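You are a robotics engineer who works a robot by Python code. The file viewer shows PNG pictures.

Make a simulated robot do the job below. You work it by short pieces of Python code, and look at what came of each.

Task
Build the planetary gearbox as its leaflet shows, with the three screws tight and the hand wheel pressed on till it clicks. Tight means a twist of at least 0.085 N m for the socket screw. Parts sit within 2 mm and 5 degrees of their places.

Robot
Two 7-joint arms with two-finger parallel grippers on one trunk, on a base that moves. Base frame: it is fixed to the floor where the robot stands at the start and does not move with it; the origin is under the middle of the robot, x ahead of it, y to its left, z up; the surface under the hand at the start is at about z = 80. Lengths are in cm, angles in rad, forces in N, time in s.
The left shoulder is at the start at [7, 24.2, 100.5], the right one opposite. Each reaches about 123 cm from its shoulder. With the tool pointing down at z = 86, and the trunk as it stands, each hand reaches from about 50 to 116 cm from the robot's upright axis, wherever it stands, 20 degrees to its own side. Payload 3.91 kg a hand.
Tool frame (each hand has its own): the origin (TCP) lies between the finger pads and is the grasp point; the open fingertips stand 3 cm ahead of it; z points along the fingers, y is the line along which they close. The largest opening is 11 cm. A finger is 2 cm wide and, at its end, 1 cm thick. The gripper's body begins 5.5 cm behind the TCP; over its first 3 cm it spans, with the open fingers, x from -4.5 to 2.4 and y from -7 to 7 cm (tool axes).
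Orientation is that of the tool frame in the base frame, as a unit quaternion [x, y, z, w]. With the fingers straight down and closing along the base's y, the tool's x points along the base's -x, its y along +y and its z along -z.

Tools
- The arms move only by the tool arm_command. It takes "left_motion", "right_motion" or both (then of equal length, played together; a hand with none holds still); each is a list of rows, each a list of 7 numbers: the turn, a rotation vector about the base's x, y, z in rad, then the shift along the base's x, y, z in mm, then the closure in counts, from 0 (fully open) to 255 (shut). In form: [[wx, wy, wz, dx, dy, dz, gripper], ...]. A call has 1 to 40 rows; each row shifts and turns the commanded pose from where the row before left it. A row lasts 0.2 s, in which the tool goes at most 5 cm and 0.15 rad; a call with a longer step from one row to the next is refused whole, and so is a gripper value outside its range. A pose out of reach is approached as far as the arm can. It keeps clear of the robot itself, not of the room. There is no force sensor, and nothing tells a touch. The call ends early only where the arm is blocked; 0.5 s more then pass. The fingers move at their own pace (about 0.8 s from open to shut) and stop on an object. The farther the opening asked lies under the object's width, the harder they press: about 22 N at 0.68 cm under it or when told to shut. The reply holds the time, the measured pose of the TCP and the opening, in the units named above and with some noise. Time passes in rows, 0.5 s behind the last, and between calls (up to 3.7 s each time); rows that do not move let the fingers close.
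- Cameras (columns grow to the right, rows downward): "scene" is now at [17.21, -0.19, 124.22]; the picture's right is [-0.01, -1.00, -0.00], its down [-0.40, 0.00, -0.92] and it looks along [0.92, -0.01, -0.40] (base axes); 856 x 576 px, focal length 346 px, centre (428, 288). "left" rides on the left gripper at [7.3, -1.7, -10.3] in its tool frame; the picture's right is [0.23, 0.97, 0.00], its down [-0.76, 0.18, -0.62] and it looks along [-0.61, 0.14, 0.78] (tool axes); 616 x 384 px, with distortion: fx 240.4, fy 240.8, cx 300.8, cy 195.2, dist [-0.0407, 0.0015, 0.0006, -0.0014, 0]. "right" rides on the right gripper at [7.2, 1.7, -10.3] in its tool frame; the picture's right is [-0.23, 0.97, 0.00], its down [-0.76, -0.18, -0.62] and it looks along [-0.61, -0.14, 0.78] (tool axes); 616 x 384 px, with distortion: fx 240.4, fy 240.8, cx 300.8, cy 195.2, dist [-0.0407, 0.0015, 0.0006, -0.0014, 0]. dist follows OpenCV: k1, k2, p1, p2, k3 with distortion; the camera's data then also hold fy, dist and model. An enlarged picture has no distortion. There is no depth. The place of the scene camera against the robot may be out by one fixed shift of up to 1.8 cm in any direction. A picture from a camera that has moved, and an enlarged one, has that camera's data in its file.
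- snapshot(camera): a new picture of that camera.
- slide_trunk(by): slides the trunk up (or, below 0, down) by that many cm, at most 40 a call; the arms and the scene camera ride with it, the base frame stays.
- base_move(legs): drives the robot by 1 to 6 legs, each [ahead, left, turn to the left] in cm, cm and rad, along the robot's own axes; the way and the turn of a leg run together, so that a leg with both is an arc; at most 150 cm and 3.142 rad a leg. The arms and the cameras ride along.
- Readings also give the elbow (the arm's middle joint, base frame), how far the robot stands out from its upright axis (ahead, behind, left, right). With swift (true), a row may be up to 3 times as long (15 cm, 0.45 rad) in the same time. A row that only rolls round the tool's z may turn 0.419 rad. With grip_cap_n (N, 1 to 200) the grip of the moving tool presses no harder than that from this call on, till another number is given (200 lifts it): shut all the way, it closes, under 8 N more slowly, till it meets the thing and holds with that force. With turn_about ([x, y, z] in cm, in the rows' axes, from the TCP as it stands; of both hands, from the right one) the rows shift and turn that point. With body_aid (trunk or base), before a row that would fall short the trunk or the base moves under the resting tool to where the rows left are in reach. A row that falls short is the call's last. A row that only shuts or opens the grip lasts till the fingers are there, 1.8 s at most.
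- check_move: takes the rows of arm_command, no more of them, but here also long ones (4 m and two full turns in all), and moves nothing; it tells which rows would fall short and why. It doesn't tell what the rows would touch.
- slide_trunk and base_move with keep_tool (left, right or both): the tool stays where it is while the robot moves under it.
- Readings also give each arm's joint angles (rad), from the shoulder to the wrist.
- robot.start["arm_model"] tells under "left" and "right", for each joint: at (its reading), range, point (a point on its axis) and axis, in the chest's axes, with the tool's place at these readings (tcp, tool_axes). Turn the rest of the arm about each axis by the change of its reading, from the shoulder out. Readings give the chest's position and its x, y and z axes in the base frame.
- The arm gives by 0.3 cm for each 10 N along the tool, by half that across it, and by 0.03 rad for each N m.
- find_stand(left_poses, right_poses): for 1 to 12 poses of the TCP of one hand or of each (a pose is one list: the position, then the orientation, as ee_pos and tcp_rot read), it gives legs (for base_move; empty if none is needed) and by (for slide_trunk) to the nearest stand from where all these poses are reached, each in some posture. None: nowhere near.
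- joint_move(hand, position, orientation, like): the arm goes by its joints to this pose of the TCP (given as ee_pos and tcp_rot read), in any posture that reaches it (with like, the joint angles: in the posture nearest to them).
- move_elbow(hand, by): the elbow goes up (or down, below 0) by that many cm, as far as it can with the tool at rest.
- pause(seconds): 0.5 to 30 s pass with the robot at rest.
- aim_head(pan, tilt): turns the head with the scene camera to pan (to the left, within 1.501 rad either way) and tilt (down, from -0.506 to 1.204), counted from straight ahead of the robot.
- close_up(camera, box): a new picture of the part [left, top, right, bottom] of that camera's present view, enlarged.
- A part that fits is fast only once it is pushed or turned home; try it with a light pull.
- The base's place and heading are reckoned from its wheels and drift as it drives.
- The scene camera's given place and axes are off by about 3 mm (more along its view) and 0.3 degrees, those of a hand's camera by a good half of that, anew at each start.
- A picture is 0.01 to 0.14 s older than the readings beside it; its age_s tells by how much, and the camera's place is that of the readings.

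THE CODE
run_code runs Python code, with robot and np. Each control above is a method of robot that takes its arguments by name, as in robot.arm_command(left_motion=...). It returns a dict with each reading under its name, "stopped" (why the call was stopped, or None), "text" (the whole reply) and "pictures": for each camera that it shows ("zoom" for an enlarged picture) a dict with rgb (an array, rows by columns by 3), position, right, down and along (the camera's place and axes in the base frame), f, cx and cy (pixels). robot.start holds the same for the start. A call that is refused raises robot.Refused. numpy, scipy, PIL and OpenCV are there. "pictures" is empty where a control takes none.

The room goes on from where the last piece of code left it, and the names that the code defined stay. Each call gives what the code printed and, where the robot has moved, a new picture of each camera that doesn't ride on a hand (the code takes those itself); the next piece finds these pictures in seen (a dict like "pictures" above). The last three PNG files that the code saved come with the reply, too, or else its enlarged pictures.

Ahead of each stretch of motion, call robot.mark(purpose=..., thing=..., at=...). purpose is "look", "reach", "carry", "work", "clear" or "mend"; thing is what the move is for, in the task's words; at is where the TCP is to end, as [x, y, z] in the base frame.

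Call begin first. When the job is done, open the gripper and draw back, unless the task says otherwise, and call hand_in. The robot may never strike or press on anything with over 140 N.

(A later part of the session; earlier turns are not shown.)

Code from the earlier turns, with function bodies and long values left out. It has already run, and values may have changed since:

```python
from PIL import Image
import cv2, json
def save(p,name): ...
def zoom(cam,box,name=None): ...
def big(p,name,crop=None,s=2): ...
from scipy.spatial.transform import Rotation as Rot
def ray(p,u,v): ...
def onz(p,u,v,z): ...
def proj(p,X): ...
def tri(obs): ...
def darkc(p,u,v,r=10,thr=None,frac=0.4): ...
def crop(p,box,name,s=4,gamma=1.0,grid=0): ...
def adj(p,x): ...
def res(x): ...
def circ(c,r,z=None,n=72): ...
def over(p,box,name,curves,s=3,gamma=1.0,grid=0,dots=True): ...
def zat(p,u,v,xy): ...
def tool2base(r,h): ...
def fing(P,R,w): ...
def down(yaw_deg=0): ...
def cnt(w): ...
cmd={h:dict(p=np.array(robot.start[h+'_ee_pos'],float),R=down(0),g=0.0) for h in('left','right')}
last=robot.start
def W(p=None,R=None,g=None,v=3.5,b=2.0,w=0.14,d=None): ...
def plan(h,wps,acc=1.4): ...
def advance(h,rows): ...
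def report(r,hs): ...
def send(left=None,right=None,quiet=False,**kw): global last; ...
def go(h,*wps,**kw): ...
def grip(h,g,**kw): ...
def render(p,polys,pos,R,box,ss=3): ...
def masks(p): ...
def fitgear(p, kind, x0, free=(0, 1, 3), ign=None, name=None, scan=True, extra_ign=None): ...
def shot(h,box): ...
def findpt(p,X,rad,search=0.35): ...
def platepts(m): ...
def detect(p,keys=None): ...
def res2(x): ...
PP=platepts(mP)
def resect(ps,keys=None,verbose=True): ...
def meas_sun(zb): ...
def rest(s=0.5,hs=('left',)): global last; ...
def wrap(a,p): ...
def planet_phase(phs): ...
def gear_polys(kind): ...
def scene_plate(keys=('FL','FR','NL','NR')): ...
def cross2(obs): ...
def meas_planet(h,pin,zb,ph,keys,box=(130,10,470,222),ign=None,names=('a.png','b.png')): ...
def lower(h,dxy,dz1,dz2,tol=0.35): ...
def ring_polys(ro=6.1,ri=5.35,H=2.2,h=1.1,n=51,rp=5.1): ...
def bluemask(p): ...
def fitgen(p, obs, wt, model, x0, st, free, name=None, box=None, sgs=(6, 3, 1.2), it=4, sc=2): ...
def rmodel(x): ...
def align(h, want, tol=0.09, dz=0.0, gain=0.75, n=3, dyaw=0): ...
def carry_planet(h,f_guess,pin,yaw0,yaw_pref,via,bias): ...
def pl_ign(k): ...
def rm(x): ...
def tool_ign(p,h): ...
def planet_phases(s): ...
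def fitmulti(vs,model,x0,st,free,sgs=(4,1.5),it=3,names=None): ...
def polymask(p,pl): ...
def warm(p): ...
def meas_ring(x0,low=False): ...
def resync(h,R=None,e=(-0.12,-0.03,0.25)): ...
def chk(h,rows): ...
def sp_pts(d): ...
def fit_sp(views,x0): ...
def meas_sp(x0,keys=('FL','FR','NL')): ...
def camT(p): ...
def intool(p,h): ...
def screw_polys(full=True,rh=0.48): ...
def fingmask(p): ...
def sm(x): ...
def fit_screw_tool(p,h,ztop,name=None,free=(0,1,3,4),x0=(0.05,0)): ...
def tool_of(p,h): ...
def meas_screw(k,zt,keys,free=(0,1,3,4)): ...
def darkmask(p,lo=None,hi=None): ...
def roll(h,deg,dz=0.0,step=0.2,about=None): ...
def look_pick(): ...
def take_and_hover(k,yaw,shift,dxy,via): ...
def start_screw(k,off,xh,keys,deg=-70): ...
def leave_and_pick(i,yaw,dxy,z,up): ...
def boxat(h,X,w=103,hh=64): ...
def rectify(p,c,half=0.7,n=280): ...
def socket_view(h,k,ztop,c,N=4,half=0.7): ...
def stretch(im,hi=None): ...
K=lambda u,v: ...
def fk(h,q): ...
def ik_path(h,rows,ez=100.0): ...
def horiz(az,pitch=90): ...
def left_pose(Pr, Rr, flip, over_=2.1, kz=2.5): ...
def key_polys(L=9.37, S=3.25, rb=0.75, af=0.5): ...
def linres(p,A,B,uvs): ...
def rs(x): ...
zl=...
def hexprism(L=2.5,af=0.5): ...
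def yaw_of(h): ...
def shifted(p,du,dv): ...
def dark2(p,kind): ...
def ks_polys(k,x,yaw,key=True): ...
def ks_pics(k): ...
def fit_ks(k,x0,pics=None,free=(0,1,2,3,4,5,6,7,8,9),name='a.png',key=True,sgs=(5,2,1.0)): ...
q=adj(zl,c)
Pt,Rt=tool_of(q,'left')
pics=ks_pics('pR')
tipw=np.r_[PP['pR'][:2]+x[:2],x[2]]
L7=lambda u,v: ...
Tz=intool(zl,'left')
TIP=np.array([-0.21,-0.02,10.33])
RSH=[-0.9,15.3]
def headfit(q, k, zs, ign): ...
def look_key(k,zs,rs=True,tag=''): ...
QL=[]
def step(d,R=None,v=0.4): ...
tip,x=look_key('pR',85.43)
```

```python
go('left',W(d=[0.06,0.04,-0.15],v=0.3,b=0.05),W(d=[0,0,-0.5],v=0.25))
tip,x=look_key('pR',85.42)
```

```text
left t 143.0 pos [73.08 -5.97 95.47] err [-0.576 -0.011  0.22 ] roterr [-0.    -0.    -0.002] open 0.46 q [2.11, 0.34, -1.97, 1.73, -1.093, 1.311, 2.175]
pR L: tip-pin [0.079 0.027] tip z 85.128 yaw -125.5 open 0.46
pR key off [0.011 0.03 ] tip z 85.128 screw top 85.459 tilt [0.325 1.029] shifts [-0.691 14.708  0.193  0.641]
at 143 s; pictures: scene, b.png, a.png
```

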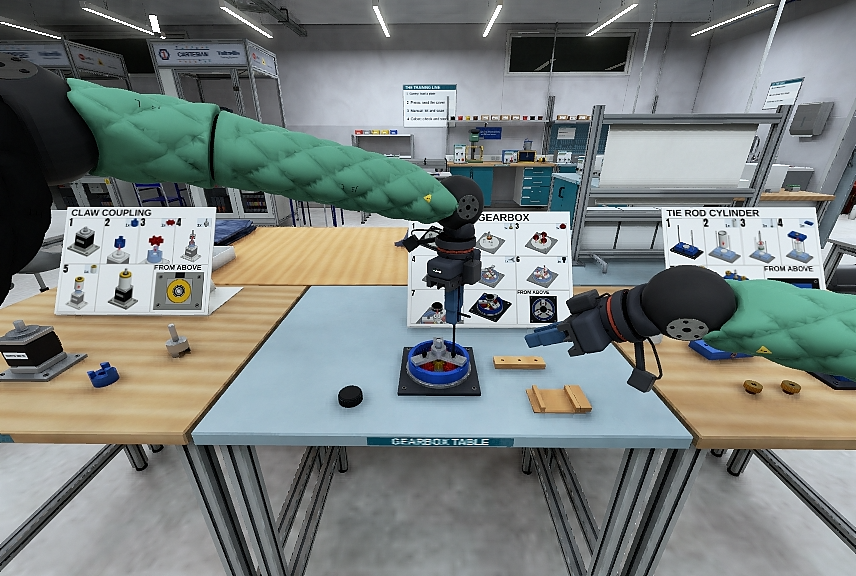

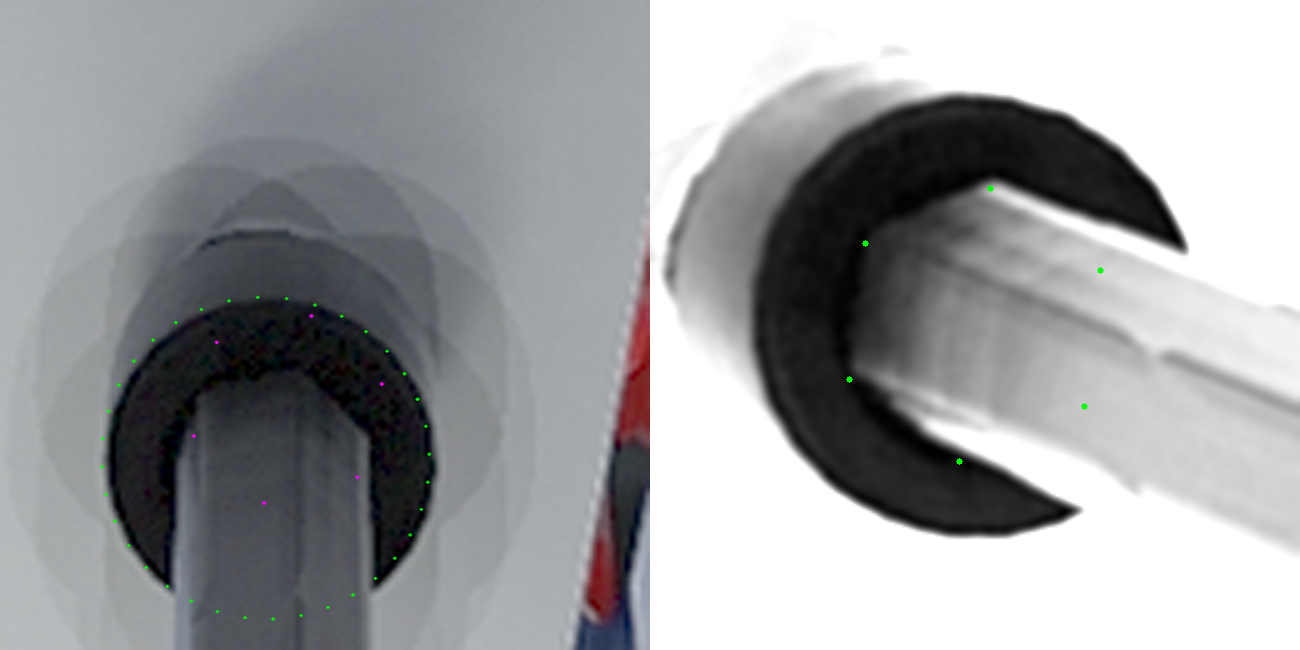

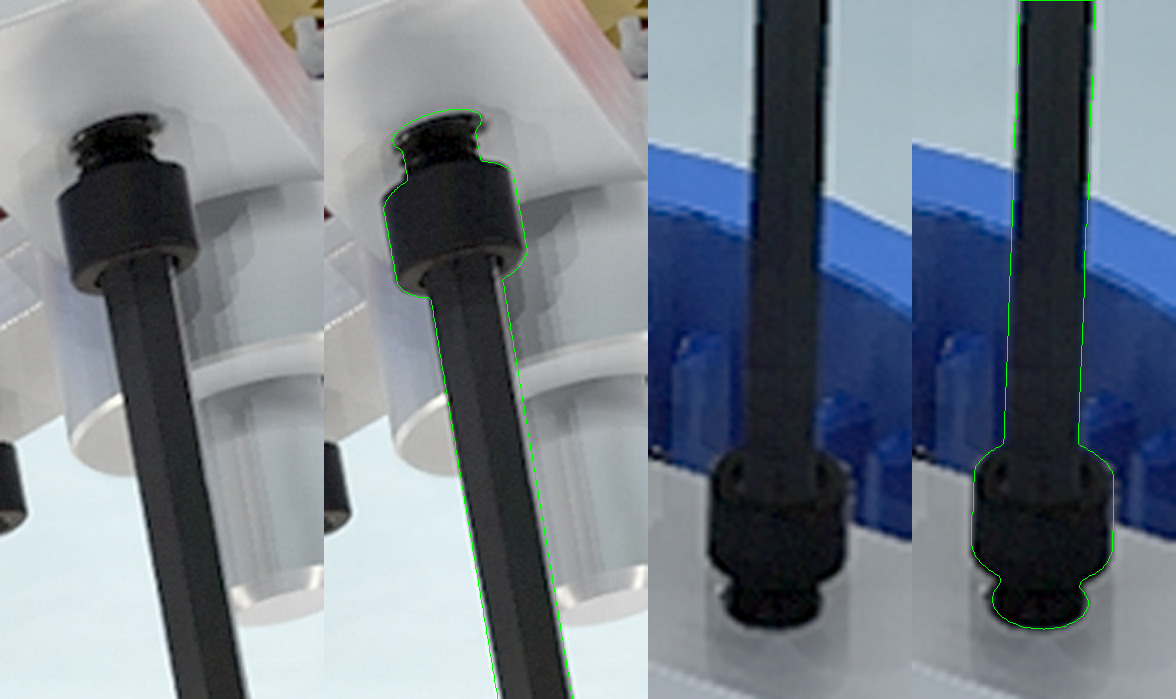

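```python
def turn(deg,dz,about=None,step=0.3):
    rows=roll('left',deg,dz=dz,step=step,about=np.r_[TIP[:2],0] if about is None else about)
    if not chk('left',rows): return None
    return send(left=rows)
ref={}
def side(k):
    X=np.r_[PP[k][:2],85.0]; p=zoom('right',boxat('right',X)); return p
def sideimg(p,k,s=5):
    u,v=proj(shifted(p,*RSH),np.r_[PP[k][:2],85.0])[0].round().astype(int); return crop(p,[u-45,v-55,u+45,v+65],None,s=s,gamma=0.6)
p0=side('pR')
turn(-150,-0.05)
p1=side('pR'); Image.fromarray(np.hstack([sideimg(p0,'pR'),sideimg(p1,'pR')])).save('c.png')
tip,x=look_key('pR',85.40)
```

```text
left t 145.3 pos [73.01 -6.22 95.38] err [-0.469  0.106  0.18 ] roterr [ 0.001  0.001 -0.001] open 0.47 q [1.887, 0.389, -1.688, 1.726, -1.288, 1.529, -0.353]
pR L: tip-pin [0.172 0.197] tip z 85.056 yaw 84.6 open 0.47
pR key off [-0.033  0.026] tip z 85.056 screw top 85.407 tilt [-0.567  2.325] shifts [-0.702 15.071  0.088  0.566]
at 145 s; pictures: scene, c.png, b.png, a.png
```

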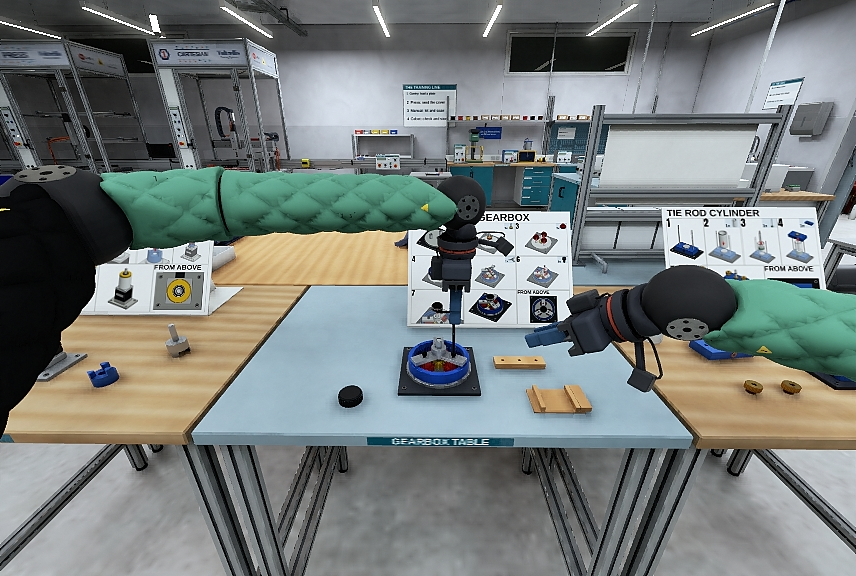

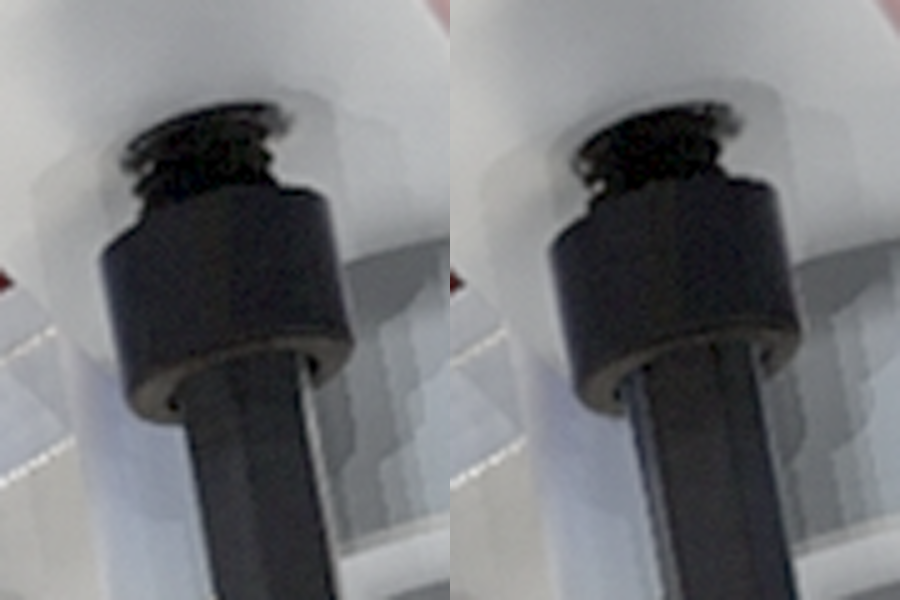

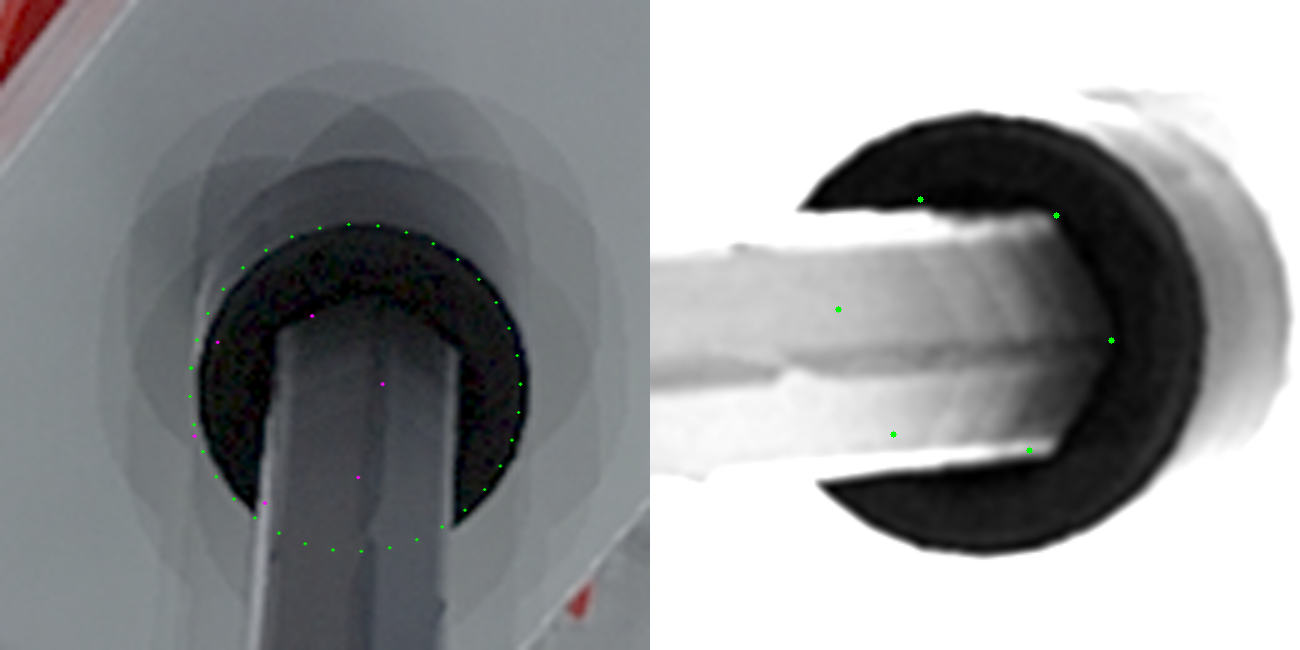

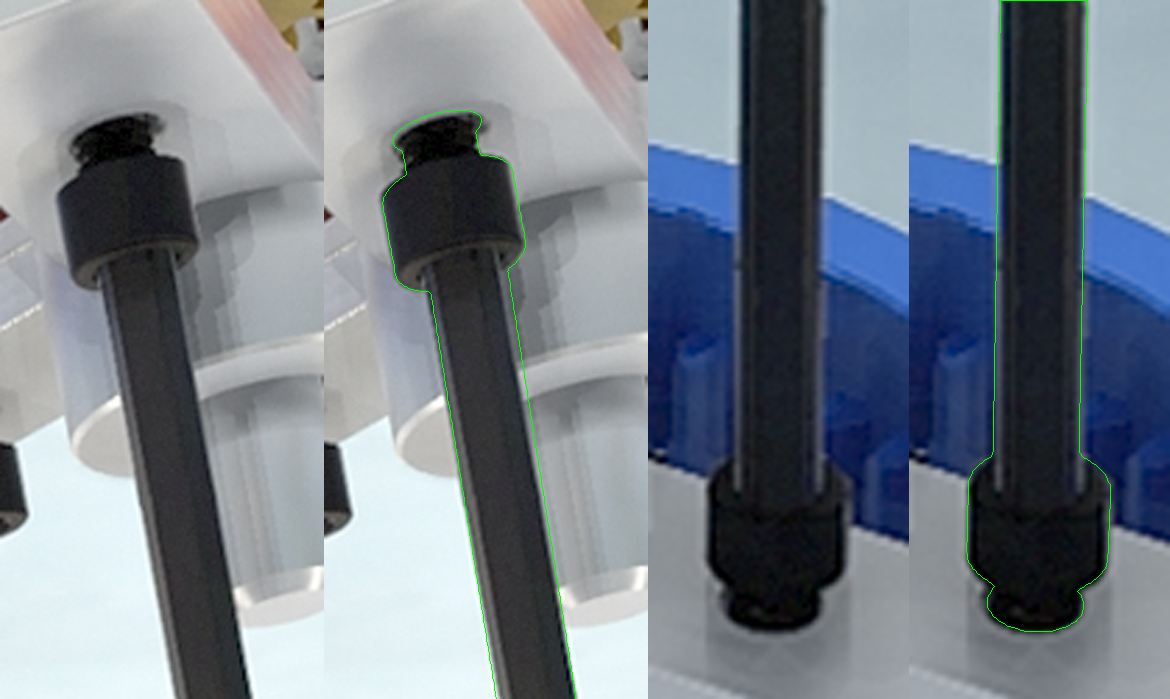

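```python
def turn(deg,dz,dxy=(0,0),step=0.35):
    rows=roll('left',deg,dz=dz,step=step); n=min(3,len(rows))
    for r in rows[:n]: r[3]+=dxy[0]*10/n; r[4]+=dxy[1]*10/n
    if not chk('left',rows): return None
    return send(left=rows)
def tcp_now(k):
    wl=shot('left',[130,10,470,222]); c=resect([wl],['NL','NR','FR','FL'],verbose=False); Pt,Rt=tool_of(adj(wl,c),'left'); ax=Pt+Rt.apply([0,0,10.33]); print('axis at tip level - pin',ax[:2]-PP[k][:2],'z %.3f'%ax[2],'n',len(detect(wl,['NL','NR','FR','FL']))); return ax
tcp_now('pR')
turn(-145,-0.04,dxy=(-0.11,0))
ax=tcp_now('pR'); p2=side('pR'); Image.fromarray(np.hstack([sideimg(p,'pR') for p in(p0,p1,p2)])).save('c.png')
tip,x=look_key('pR',85.36)
```

```text
axis at tip level - pin [ 0.132 -0.01 ] z 85.056 n 3
left t 147.4 pos [72.89 -6.31 95.25] err [-0.479  0.016  0.09 ] roterr [ 0.003  0.001 -0.005] open 0.46 q [1.749, 0.393, -1.518, 1.73, -1.396, 1.662, -2.852]
axis at tip level - pin [ 0.07  -0.008] z 85.041 n 2
pR L: tip-pin [ 0.156 -0.2  ] tip z 85.040 yaw -60.7 open 0.46
pR key off [-0.049 -0.022] tip z 85.040 screw top 85.388 tilt [1.291 2.177] shifts [-0.871 14.363  0.128  0.62 ]
at 147 s; pictures: scene, c.png, b.png, a.png
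```

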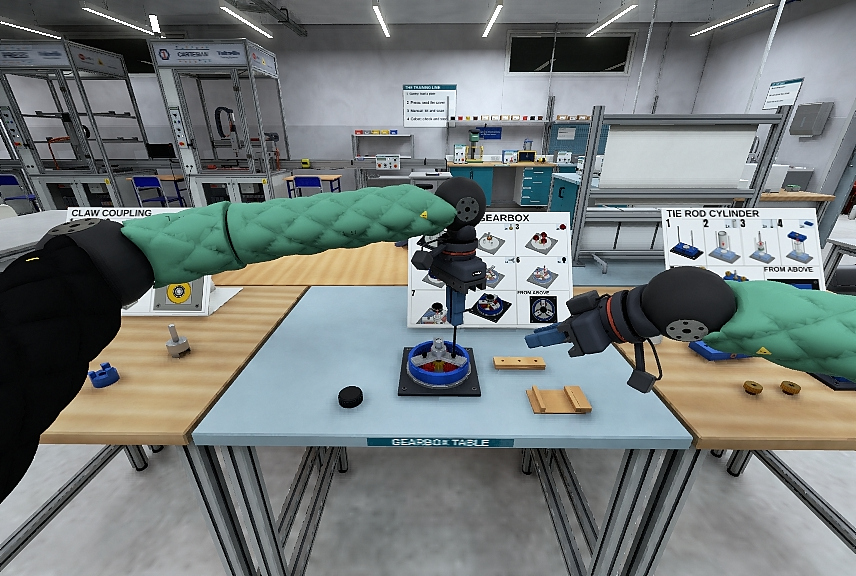

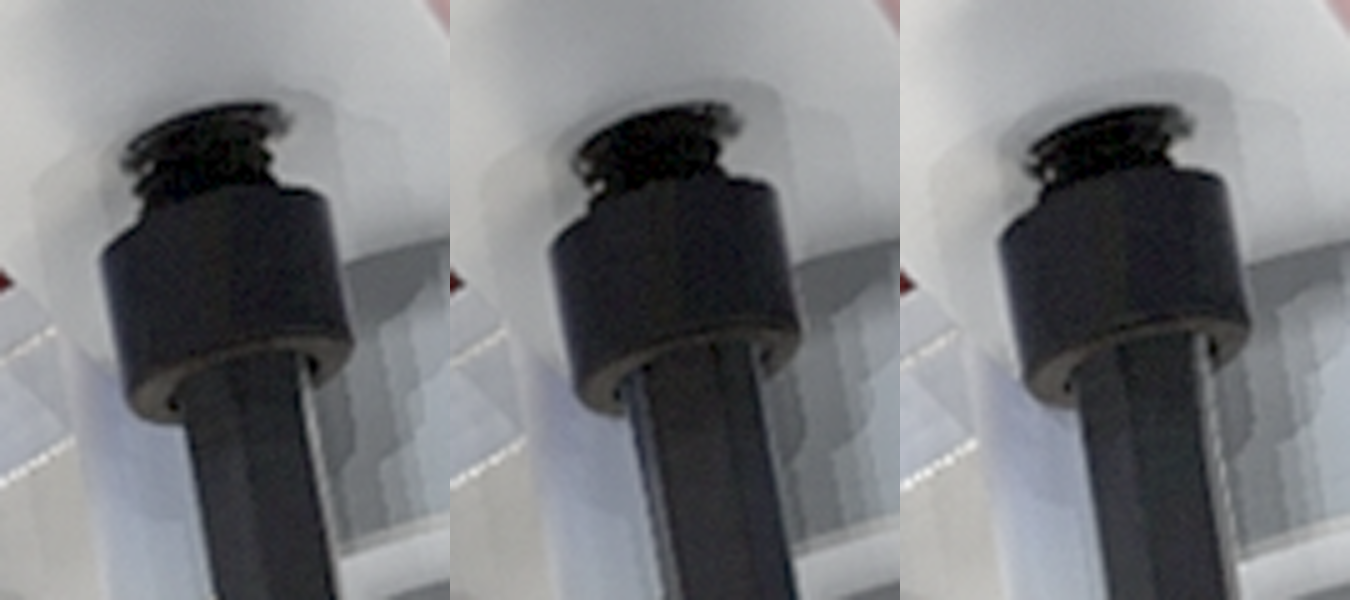

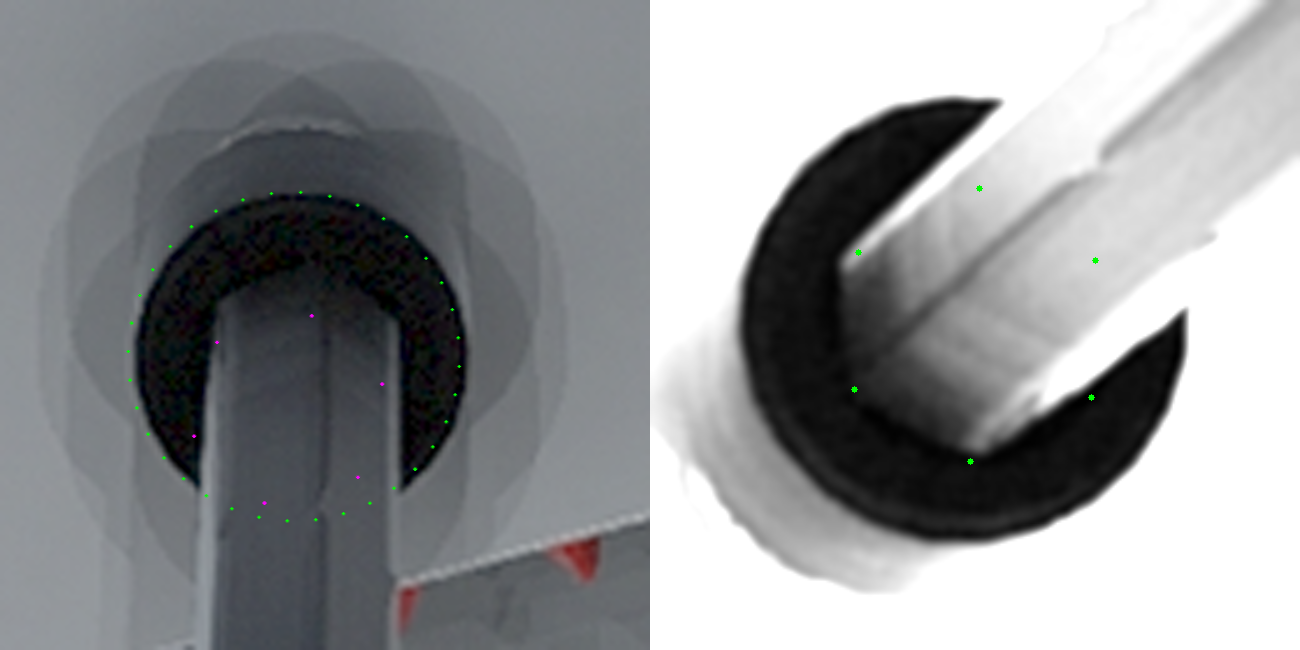

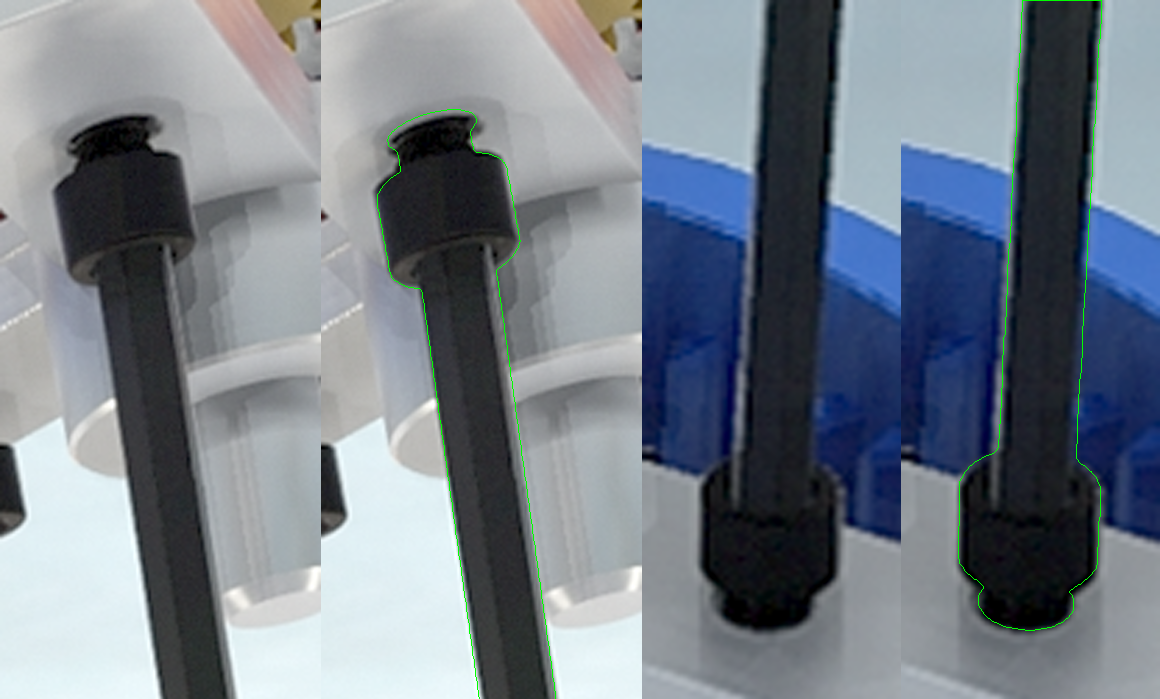

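```python
def cyaw(h='left'):
    x=cmd[h]['R'].apply([-1,0,0]); return np.degrees(np.arctan2(x[1],x[0]))
def rewind(back=3.0,lift=0.5,deg=300,dxy=(0,0)):
    g=cmd['left']['g']
    rows=[[0,0,np.radians(back),0,0,0,g],[0,0,0,0,0,lift*5,g],[0,0,0,0,0,lift*5,g],[0,0,0,0,0,0,g]]
    rr=roll('left',deg,step=0.38)
    rows+=rr
    if any(dxy): rows+=[[0,0,0,dxy[0]*10,dxy[1]*10,0,g]]
    if not chk('left',rows): return None
    return send(left=rows)
robot.mark(purpose='work',thing='screw',at=[72.8,-6.3,95.7])
r=rewind()
print(cyaw(),last['left_joint angles'])
tip,x=look_key('pR',85.38); tcp_now('pR')
```

```text
left t 151.5 pos [72.86 -6.34 95.61] err [-0.509 -0.014 -0.05 ] roterr [0.003 0.002 0.001] open 0.46 q [2.129, 0.326, -1.99, 1.728, -1.073, 1.299, 2.313]
-117.39999999999998 [2.129, 0.326, -1.99, 1.728, -1.073, 1.299, 2.313]
pR L: tip-pin [-0.089 -0.278] tip z 85.349 yaw -117.3 open 0.46
pR key off [-0.117 -0.045] tip z 85.349 screw top 85.385 tilt [1.44  1.448] shifts [-1.406 14.001  0.382  0.724]
axis at tip level - pin [ 0.024 -0.101] z 85.347 n 2
at 152 s; pictures: scene, b.png, a.png
```

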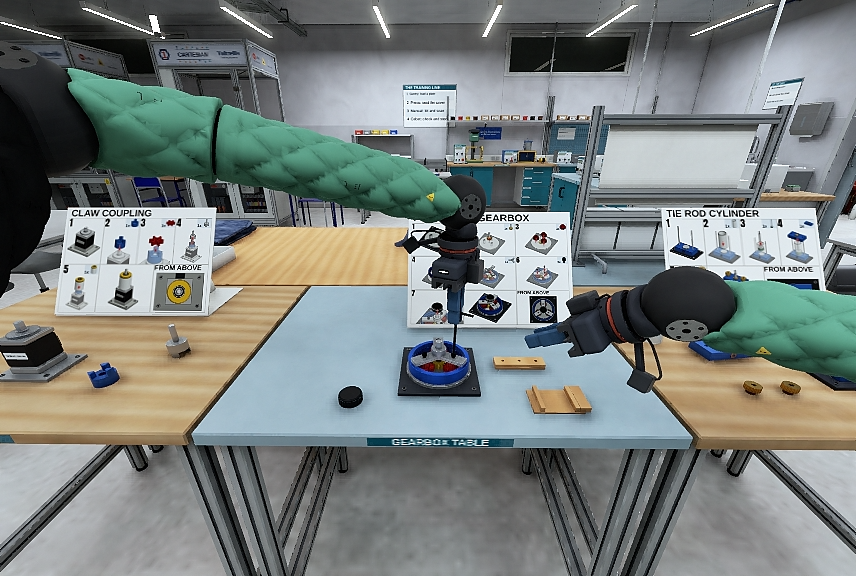

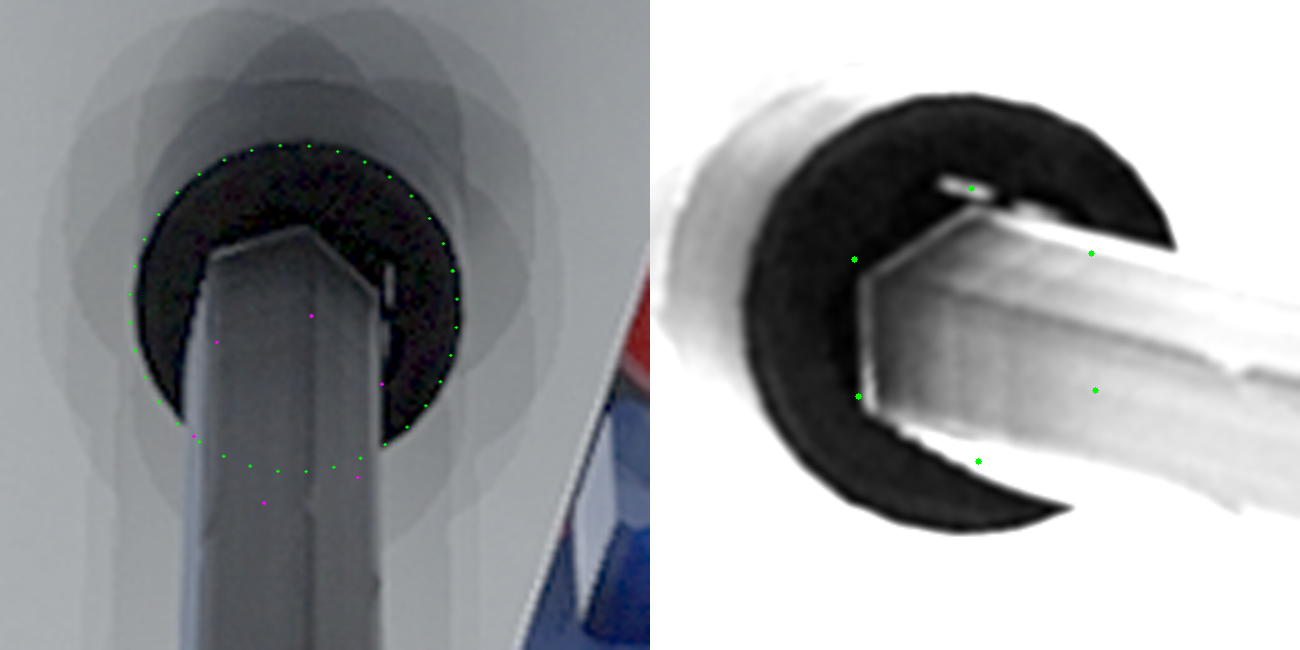

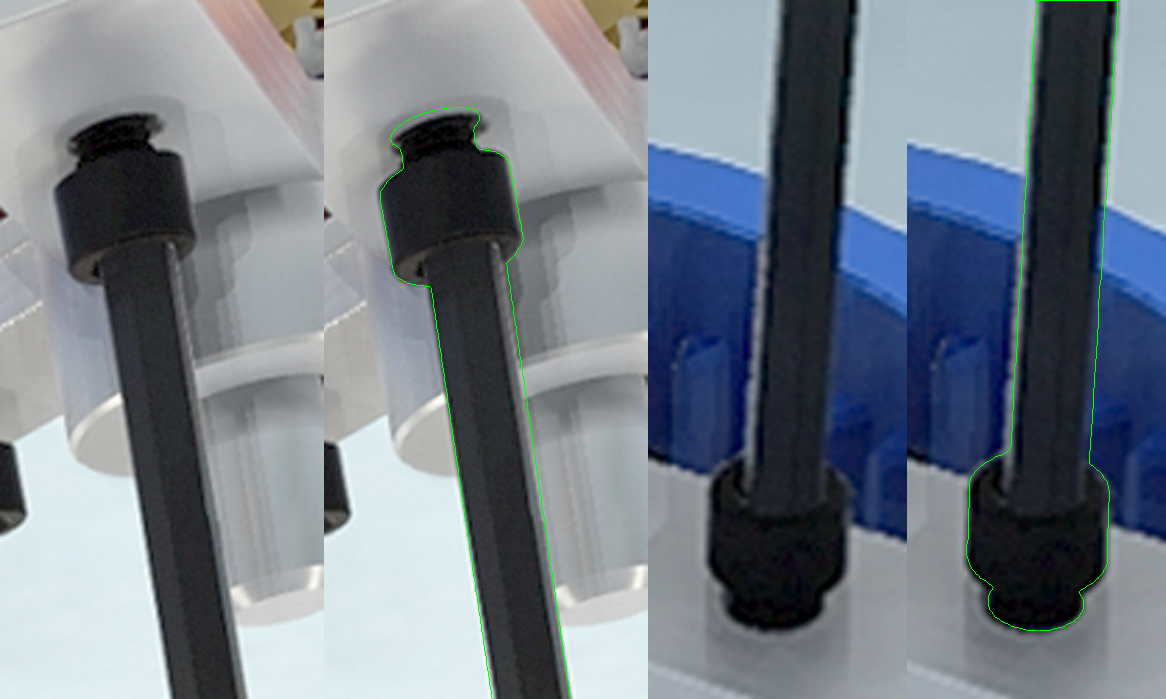

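```python
def lfit(k,zs,name='b.png',N=3,setTIP=True):
    global TIP
    wl=shot('left',[130,10,470,222]); c=resect([wl],['NL','NR','FR','FL'],verbose=False)
    ps=[zoom('left',[247,78,350,142]) for _ in range(N)]; zl=dict(ps[0]); zl['rgb']=np.mean([np.asarray(p['rgb'],float) for p in ps],0)
    q=adj(zl,c); Pt,Rt=tool_of(q,'left'); im=q['rgb'].astype(np.float32).max(2); H,Wd=im.shape; full=[0,0,Wd,H]
    Rk=Rt*Rot.from_euler('z',1.2,degrees=True)
    km=lambda x,af=0.5:([np.vstack([hexprism(0,af)+[0,0,-0.02],hexprism(0,af-0.04),hexprism(0,af)+[-x[0]*0.3,-x[1]*0.3,-3]])],Pt+Rt.apply([x[0],x[1],TIP[2]]),Rk)
    t=np.array(TIP[:2],float); hc=PP[k][:2].copy()
    for it in range(3):
        ign=(render(q,*km(t,0.72 if it else 0.9),full)>0).astype(np.float32)
        hc=headfit(q,k,zs,ign)
        w=render(q,[circ(hc,0.43,zs,32)],np.zeros(3),Rot.identity(),full)
        lo=np.percentile(im[(w>0.9)&(ign<0.5)],50) if ((w>0.9)&(ign<0.5)).sum()>50 else 10
        ob=np.clip((cv2.GaussianBlur(im,(0,0),0.7)-lo-5)/8,0,1)
        t=fitgen(q,ob,w,km,t,[.005,.005],[0,1],sgs=(5,2,1.2) if it==0 else (2,1.2),it=3)[0]
    tip=Pt+Rt.apply([*t,TIP[2]])
    if setTIP: TIP=np.array([*t,TIP[2]])
    u,v=proj(q,np.r_[hc,zs])[0].round().astype(int); box=[u-60,v-60,u+60,v+70]
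    a=over(q,box,None,[circ(hc,0.48,zs-0.04,36),tip+Rk.apply(hexprism(0))],s=5,gamma=0.5)
    if name: Image.fromarray(a).save(name)
    print(k,'TIP',t,'head-pin',hc-PP[k][:2],'tip-head',tip[:2]-hc,'tip z %.3f'%tip[2],'axis-head',(Pt+Rt.apply([0,0,TIP[2]]))[:2]-hc,'yaw %.1f'%yaw_of('left'),'open',last['left_opening'])
    return tip[:2]-hc,tip[2],a
TIP=np.array([0.03,-0.05,10.33])
o=lfit('pR',85.35)
```

```text
pR TIP [-0.083 -0.065] head-pin [0.093 0.192] tip-head [-0.164 -0.337] tip z 85.346 axis-head [-0.068 -0.294] yaw -117.3 open 0.46
at 152 s; pictures: b.png
```

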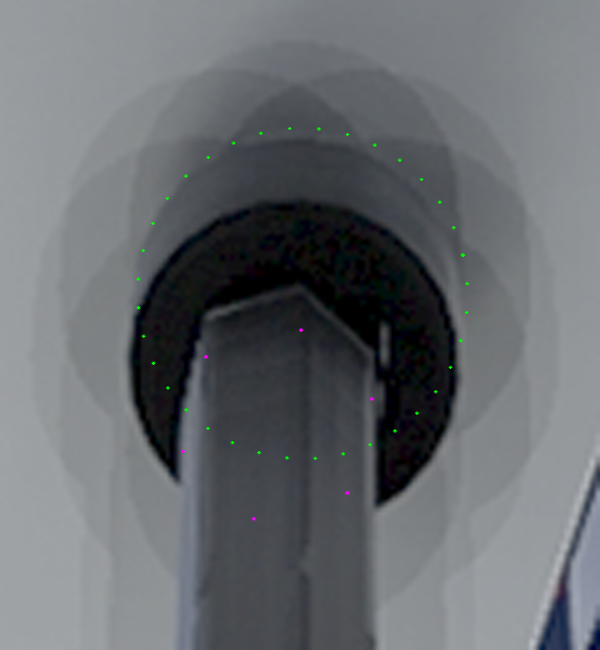

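```python
def headfit(q,k,zs,ign,x0=None,th=(26,12)):
    im=cv2.GaussianBlur(np.asarray(q['rgb']).astype(np.float32).mean(2),(0,0),0.7); ob=np.clip((th[0]-im)/th[1],0,1)
    m=lambda x:([np.vstack([circ([0,0,-0.04],0.48,n=32),circ([0,0,0],0.44,n=32)])],np.array([x[0],x[1],zs]),Rot.identity())
    return fitgen(q,ob,1-ign,m,PP[k][:2] if x0 is None else x0,[.005,.005],[0,1],sgs=(3,1.2),it=3)[0]
z=zoom('left',[247,78,350,142]); g=np.asarray(z['rgb']).mean(2)
print(np.round(g[170:250:3,312]).astype(int)); print(np.round(g[215,275:350:2]).astype(int))
TIP=np.array([0.03,-0.05,10.33])
o=lfit('pR',85.35)
```

```text
[15 13 12  3  0  1  0  0  0  4  3  2  7  7  6 10 10 11 14 12 13 15 16 16 17 18 25]
[76 14  3  3  3  1  0 50 24 21 13 14 14 14 13 13 15 13 10 14 14 12 17 14 14 18 11  0  1  2  1  1  2  0 55 56 58 56]
pR TIP [-0.052 -0.078] head-pin [0.035 0.045] tip-head [-0.102 -0.156] tip z 85.346 axis-head [-0.01  -0.146] yaw -117.3 open 0.46
at 152 s; pictures: b.png
```

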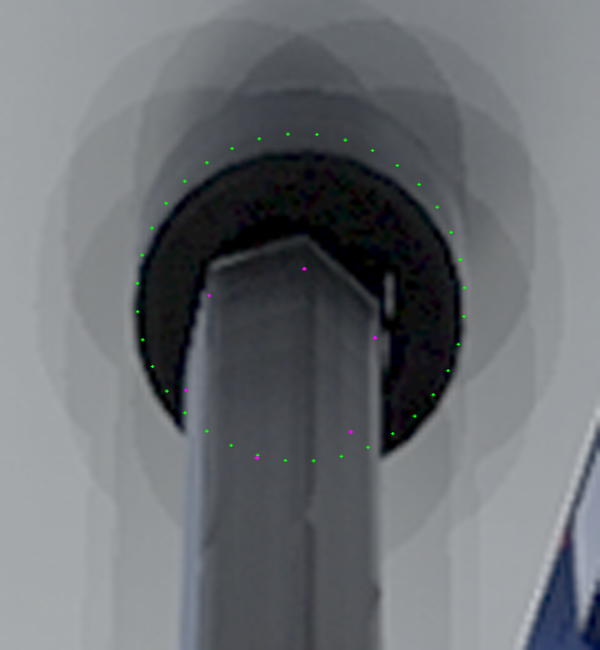

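```python
def lfit(k,zs,name='b.png',N=4,setTIP=True):
    global TIP
    wl=shot('left',[130,10,470,222]); c=resect([wl],['NL','NR','FR','FL'],verbose=False)
    ps=[zoom('left',[247,78,350,142]) for _ in range(N)]; zl=dict(ps[0]); zl['rgb']=np.mean([np.asarray(p['rgb'],float) for p in ps],0)
    q=adj(zl,c); Pt,Rt=tool_of(q,'left'); im=cv2.GaussianBlur(q['rgb'].astype(np.float32).mean(2),(0,0),0.6); H,Wd=im.shape; full=[0,0,Wd,H]
    Rk=Rt*Rot.from_euler('z',1.2,degrees=True)
    km=lambda x,af=0.5:([np.vstack([hexprism(0,af)+[0,0,-0.02],hexprism(0,af-0.02),hexprism(0,af)+[-x[0]*0.3,-x[1]*0.3,-3]])],Pt+Rt.apply([x[0],x[1],TIP[2]]),Rk)
    t=np.array(TIP[:2],float); hc=PP[k][:2].copy()
    for it in range(3):
        ign=(render(q,*km(t,0.62 if it else 0.8),full)>0).astype(np.float32)
        w=render(q,[circ(hc,0.42,zs,32)],np.zeros(3),Rot.identity(),full); mm=(w>0.9)&(ign<0.5)
        lo=np.percentile(im[mm],40) if mm.sum()>50 else 2
        hc=headfit(q,k,zs,ign,hc,th=(lo+9,6))
        w=render(q,[circ(hc,0.43,zs,32)],np.zeros(3),Rot.identity(),full)
        ob=np.clip((im-lo-0.7)/3.0,0,1)
        t=fitgen(q,ob,w,km,t,[.005,.005],[0,1],sgs=(5,2,1.2) if it==0 else (2,1.2),it=3)[0]
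    tip=Pt+Rt.apply([*t,TIP[2]])
    if setTIP: TIP=np.array([*t,TIP[2]])
    u,v=proj(q,np.r_[hc,zs])[0].round().astype(int); box=[u-55,v-50,u+55,v+60]
    a=over(q,box,None,[circ(hc,0.48,zs-0.04,36),tip+Rk.apply(hexprism(0))],s=5,gamma=0.45)
    if name: Image.fromarray(a).save(name)
    print(k,'lo %.1f'%lo,'TIP',t,'head-pin',hc-PP[k][:2],'tip-head',tip[:2]-hc,'tip z %.3f'%tip[2],'axis-head',(Pt+Rt.apply([0,0,TIP[2]]))[:2]-hc,'yaw %.1f'%yaw_of('left'),'open',last['left_opening'])
    return tip[:2]-hc,tip[2],a
TIP=np.array([0.0,-0.05,10.33])
o=lfit('pR',85.35)
```

```text
pR lo 1.2 TIP [ 0.062 -0.095] head-pin [ 0.015 -0.003] tip-head [-0.047  0.003] tip z 85.350 axis-head [ 0.009 -0.096] yaw -117.3 open 0.46
at 152 s; pictures: b.png
```

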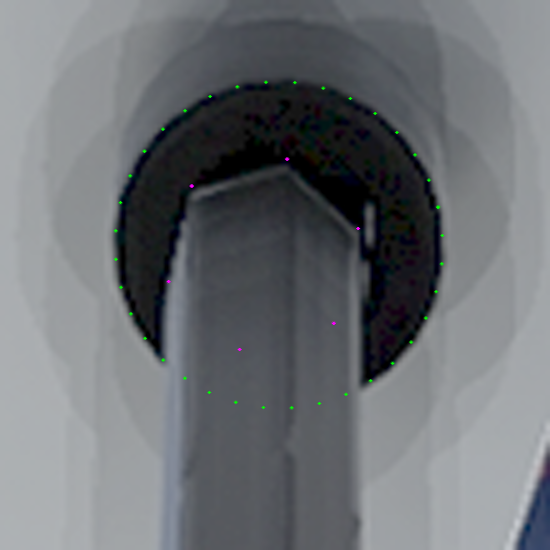

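```python
def insert(dxy,dz):
    g=cmd['left']['g']
    rows=[[0,0,0,dxy[0]*10,dxy[1]*10,0,g],[0,0,0,0,0,dz*4,g],[0,0,0,0,0,dz*3,g],[0,0,0,0,0,dz*3,g]]
    if not chk('left',rows): return None
    return send(left=rows)
robot.mark(purpose='work',thing='screw',at=[72.8,-6.3,95.3])
r=insert((0.05,0.015),-0.28)
o=lfit('pR',85.35,setTIP=False)
x=fit_ks('pR',[0,0,o[1],85.38,0,0,*RSH,0,0.5],free=(0,1,3,4,5,6,7,8,9),sgs=(2,1.0))
```

```text
left t 152.5 pos [73.12 -6.29 95.66] err [-0.299  0.021  0.28 ] roterr [-0.     0.004 -0.001] open 0.46 q [2.126, 0.328, -1.99, 1.726, -1.073, 1.299, 2.307]
pR lo 1.1 TIP [ 0.028 -0.09 ] head-pin [ 0.013 -0.013] tip-head [-0.001 -0.009] tip z 85.270 axis-head [ 0.065 -0.076] yaw -117.5 open 0.46
pR key off [-0.04  -0.004] tip z 85.270 screw top 85.382 tilt [1.554 1.397] shifts [-1.185 14.759  0.294  0.599]
at 153 s; pictures: scene, b.png, a.png
```

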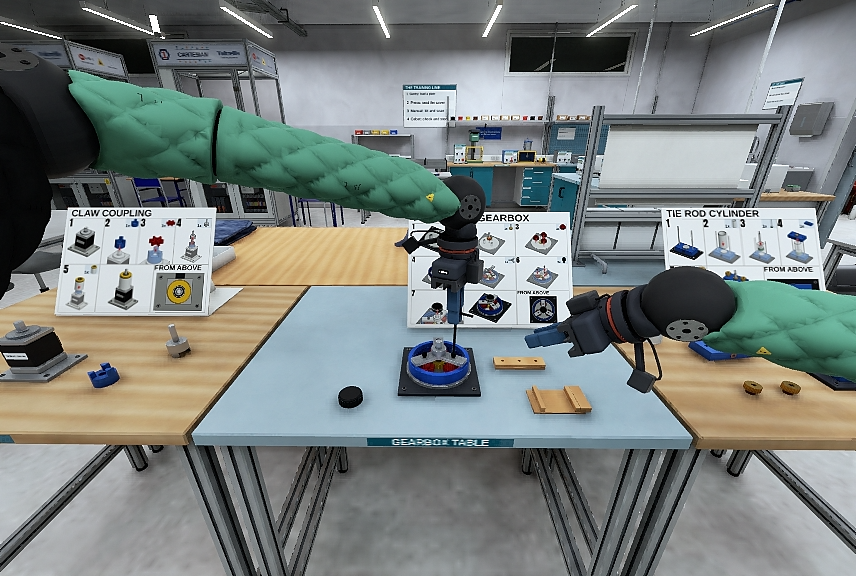

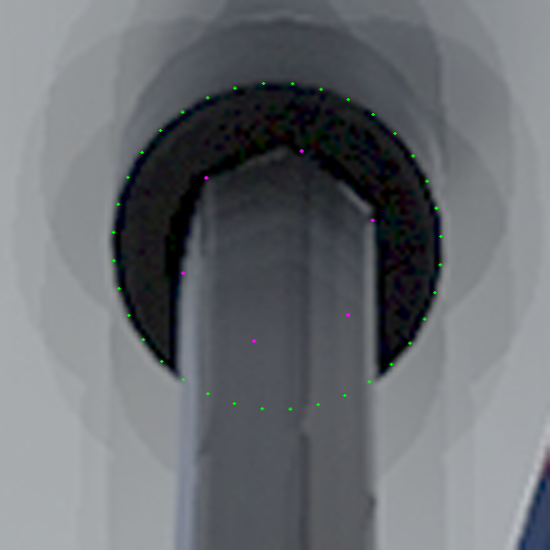

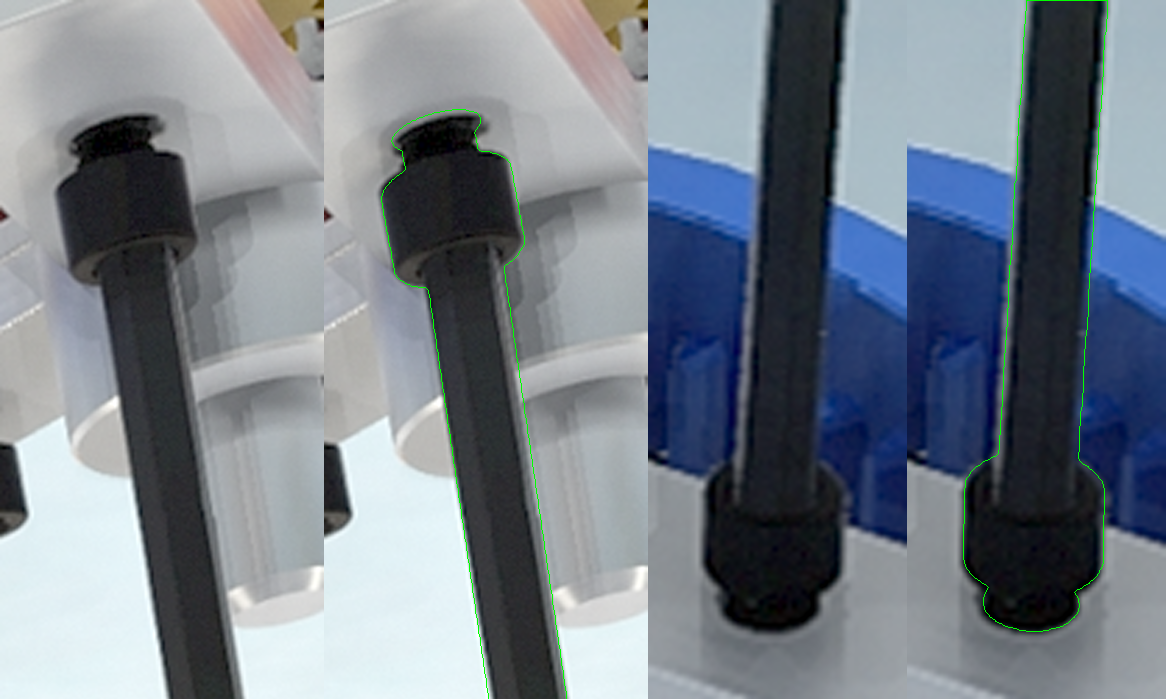

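```python
r=send(left=[[0,0,0,0,0,-1.0,255],[0,0,0,0,0,-1.0,255]])
o=lfit('pR',85.35,setTIP=False)
```

```text
left t 153.1 pos [73.1  -6.28 95.66] err [-0.319  0.031  0.48 ] roterr [-0.    -0.    -0.001] open 0.46 q [2.126, 0.328, -1.99, 1.726, -1.075, 1.297, 2.309]
pR lo 1.3 TIP [ 0.028 -0.084] head-pin [ 0.013 -0.016] tip-head [0.001 0.   ] tip z 85.289 axis-head [ 0.063 -0.063] yaw -117.5 open 0.46
at 153 s; pictures: scene, b.png
```

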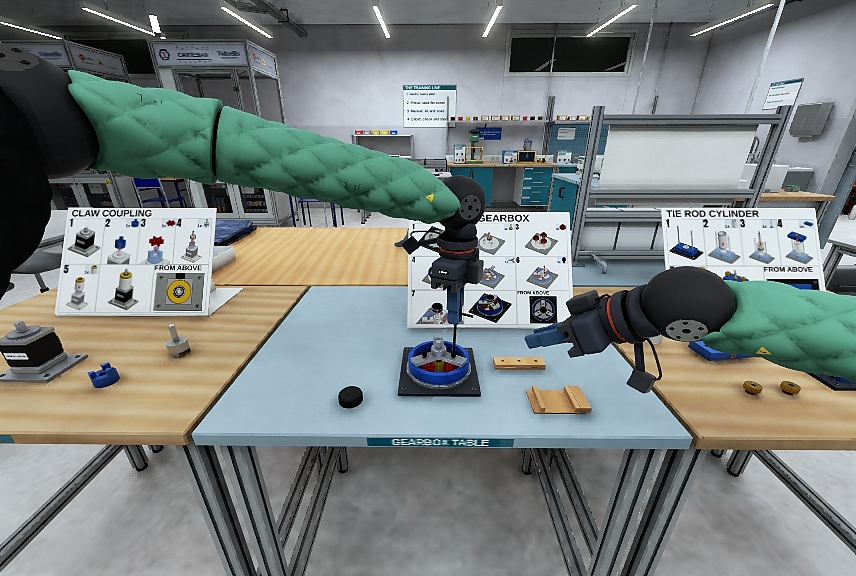

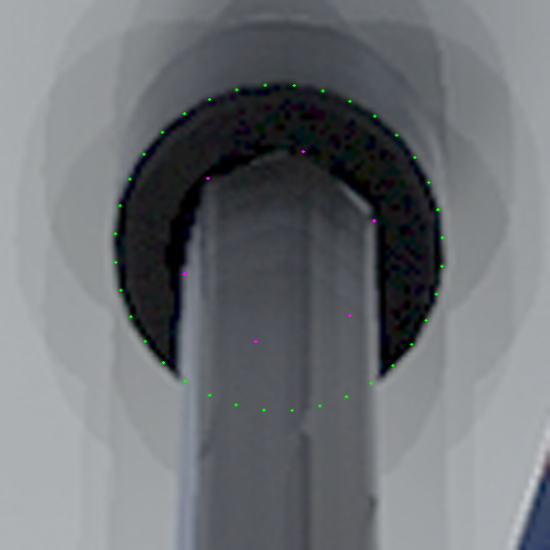

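```python
def sockimg(k,zs,N=12,hi=14,name='b.png',half=0.55):
    wl=shot('left',[130,10,470,222]); c=resect([wl],['NL','NR','FR','FL'],verbose=False)
    ps=[zoom('left',[247,78,350,142]) for _ in range(N)]; zl=dict(ps[0]); zl['rgb']=np.mean([np.asarray(p['rgb'],float) for p in ps],0); q=adj(zl,c)
    im=rectify(q,np.r_[PP[k][:2],zs],half=half,n=700).mean(2); b=cv2.cvtColor((255*np.clip(im/hi,0,1)**0.6).astype(np.uint8),cv2.COLOR_GRAY2RGB)
    ph=yaw_of('left')-1.2
    for j in range(6):
        t=np.radians(ph+60*j); cv2.circle(b,(int(350-np.sin(t)*0.295/half*350),int(350-np.cos(t)*0.295/half*350)),3,(0,255,0),-1)
    Image.fromarray(b).save(name); return q
q=sockimg('pR',85.34)
p=side('pR'); ps=[side('pR') for _ in range(5)]; p=dict(p); p['rgb']=np.mean([np.asarray(x['rgb'],float) for x in ps],0)
u,v=proj(shifted(p,*RSH),np.r_[PP['pR'][:2],85.3])[0].round().astype(int); crop(p,[u-40,v-40,u+40,v+40],'a.png',s=9,gamma=0.45);
```

```text
at 153 s; pictures: b.png, a.png
```

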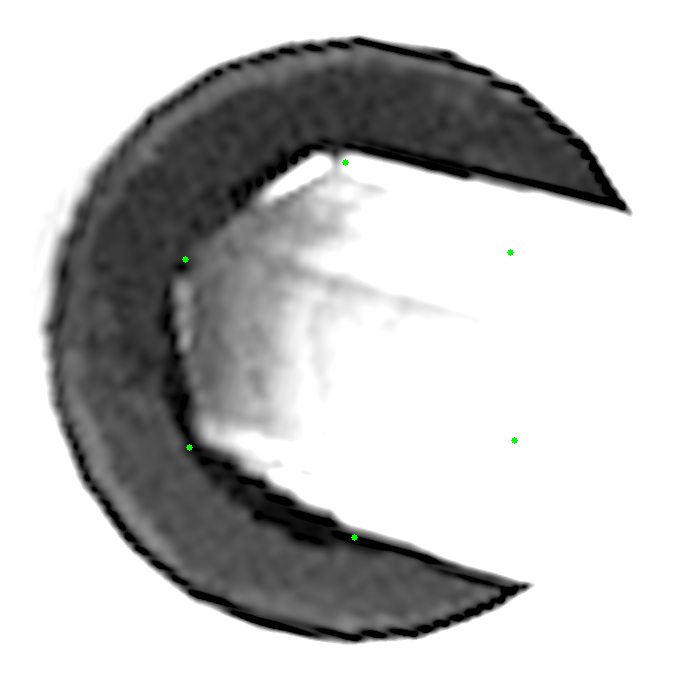

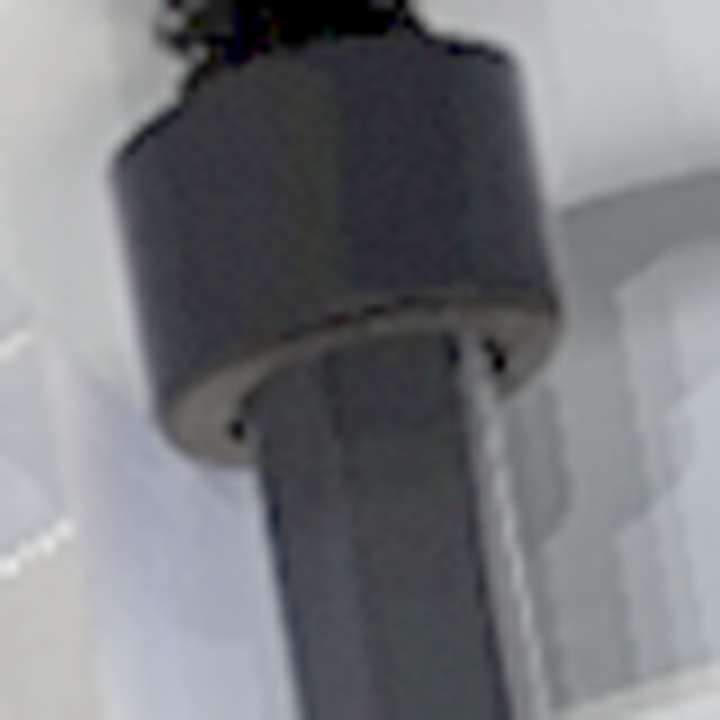

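```python
r=send(left=[[0,0,np.radians(2),0,0,1.0,255],[0,0,np.radians(3),0,0,0,255],[0,0,np.radians(3),0,0,0,255]])
o=lfit('pR',85.35,setTIP=False,name='a.png'); q=sockimg('pR',85.34)
```

```text
left t 154.2 pos [72.87 -6.31 95.37] err [-0.549  0.001  0.09 ] roterr [ 0.002  0.001 -0.004] open 0.46 q [2.14, 0.323, -2.009, 1.73, -1.063, 1.281, 2.443]
pR lo 1.1 TIP [-0.061 -0.049] head-pin [ 0.017 -0.013] tip-head [-0.024 -0.096] tip z 85.093 axis-head [ 0.043 -0.055] yaw -109.6 open 0.46
at 154 s; pictures: scene, a.png, b.png
```

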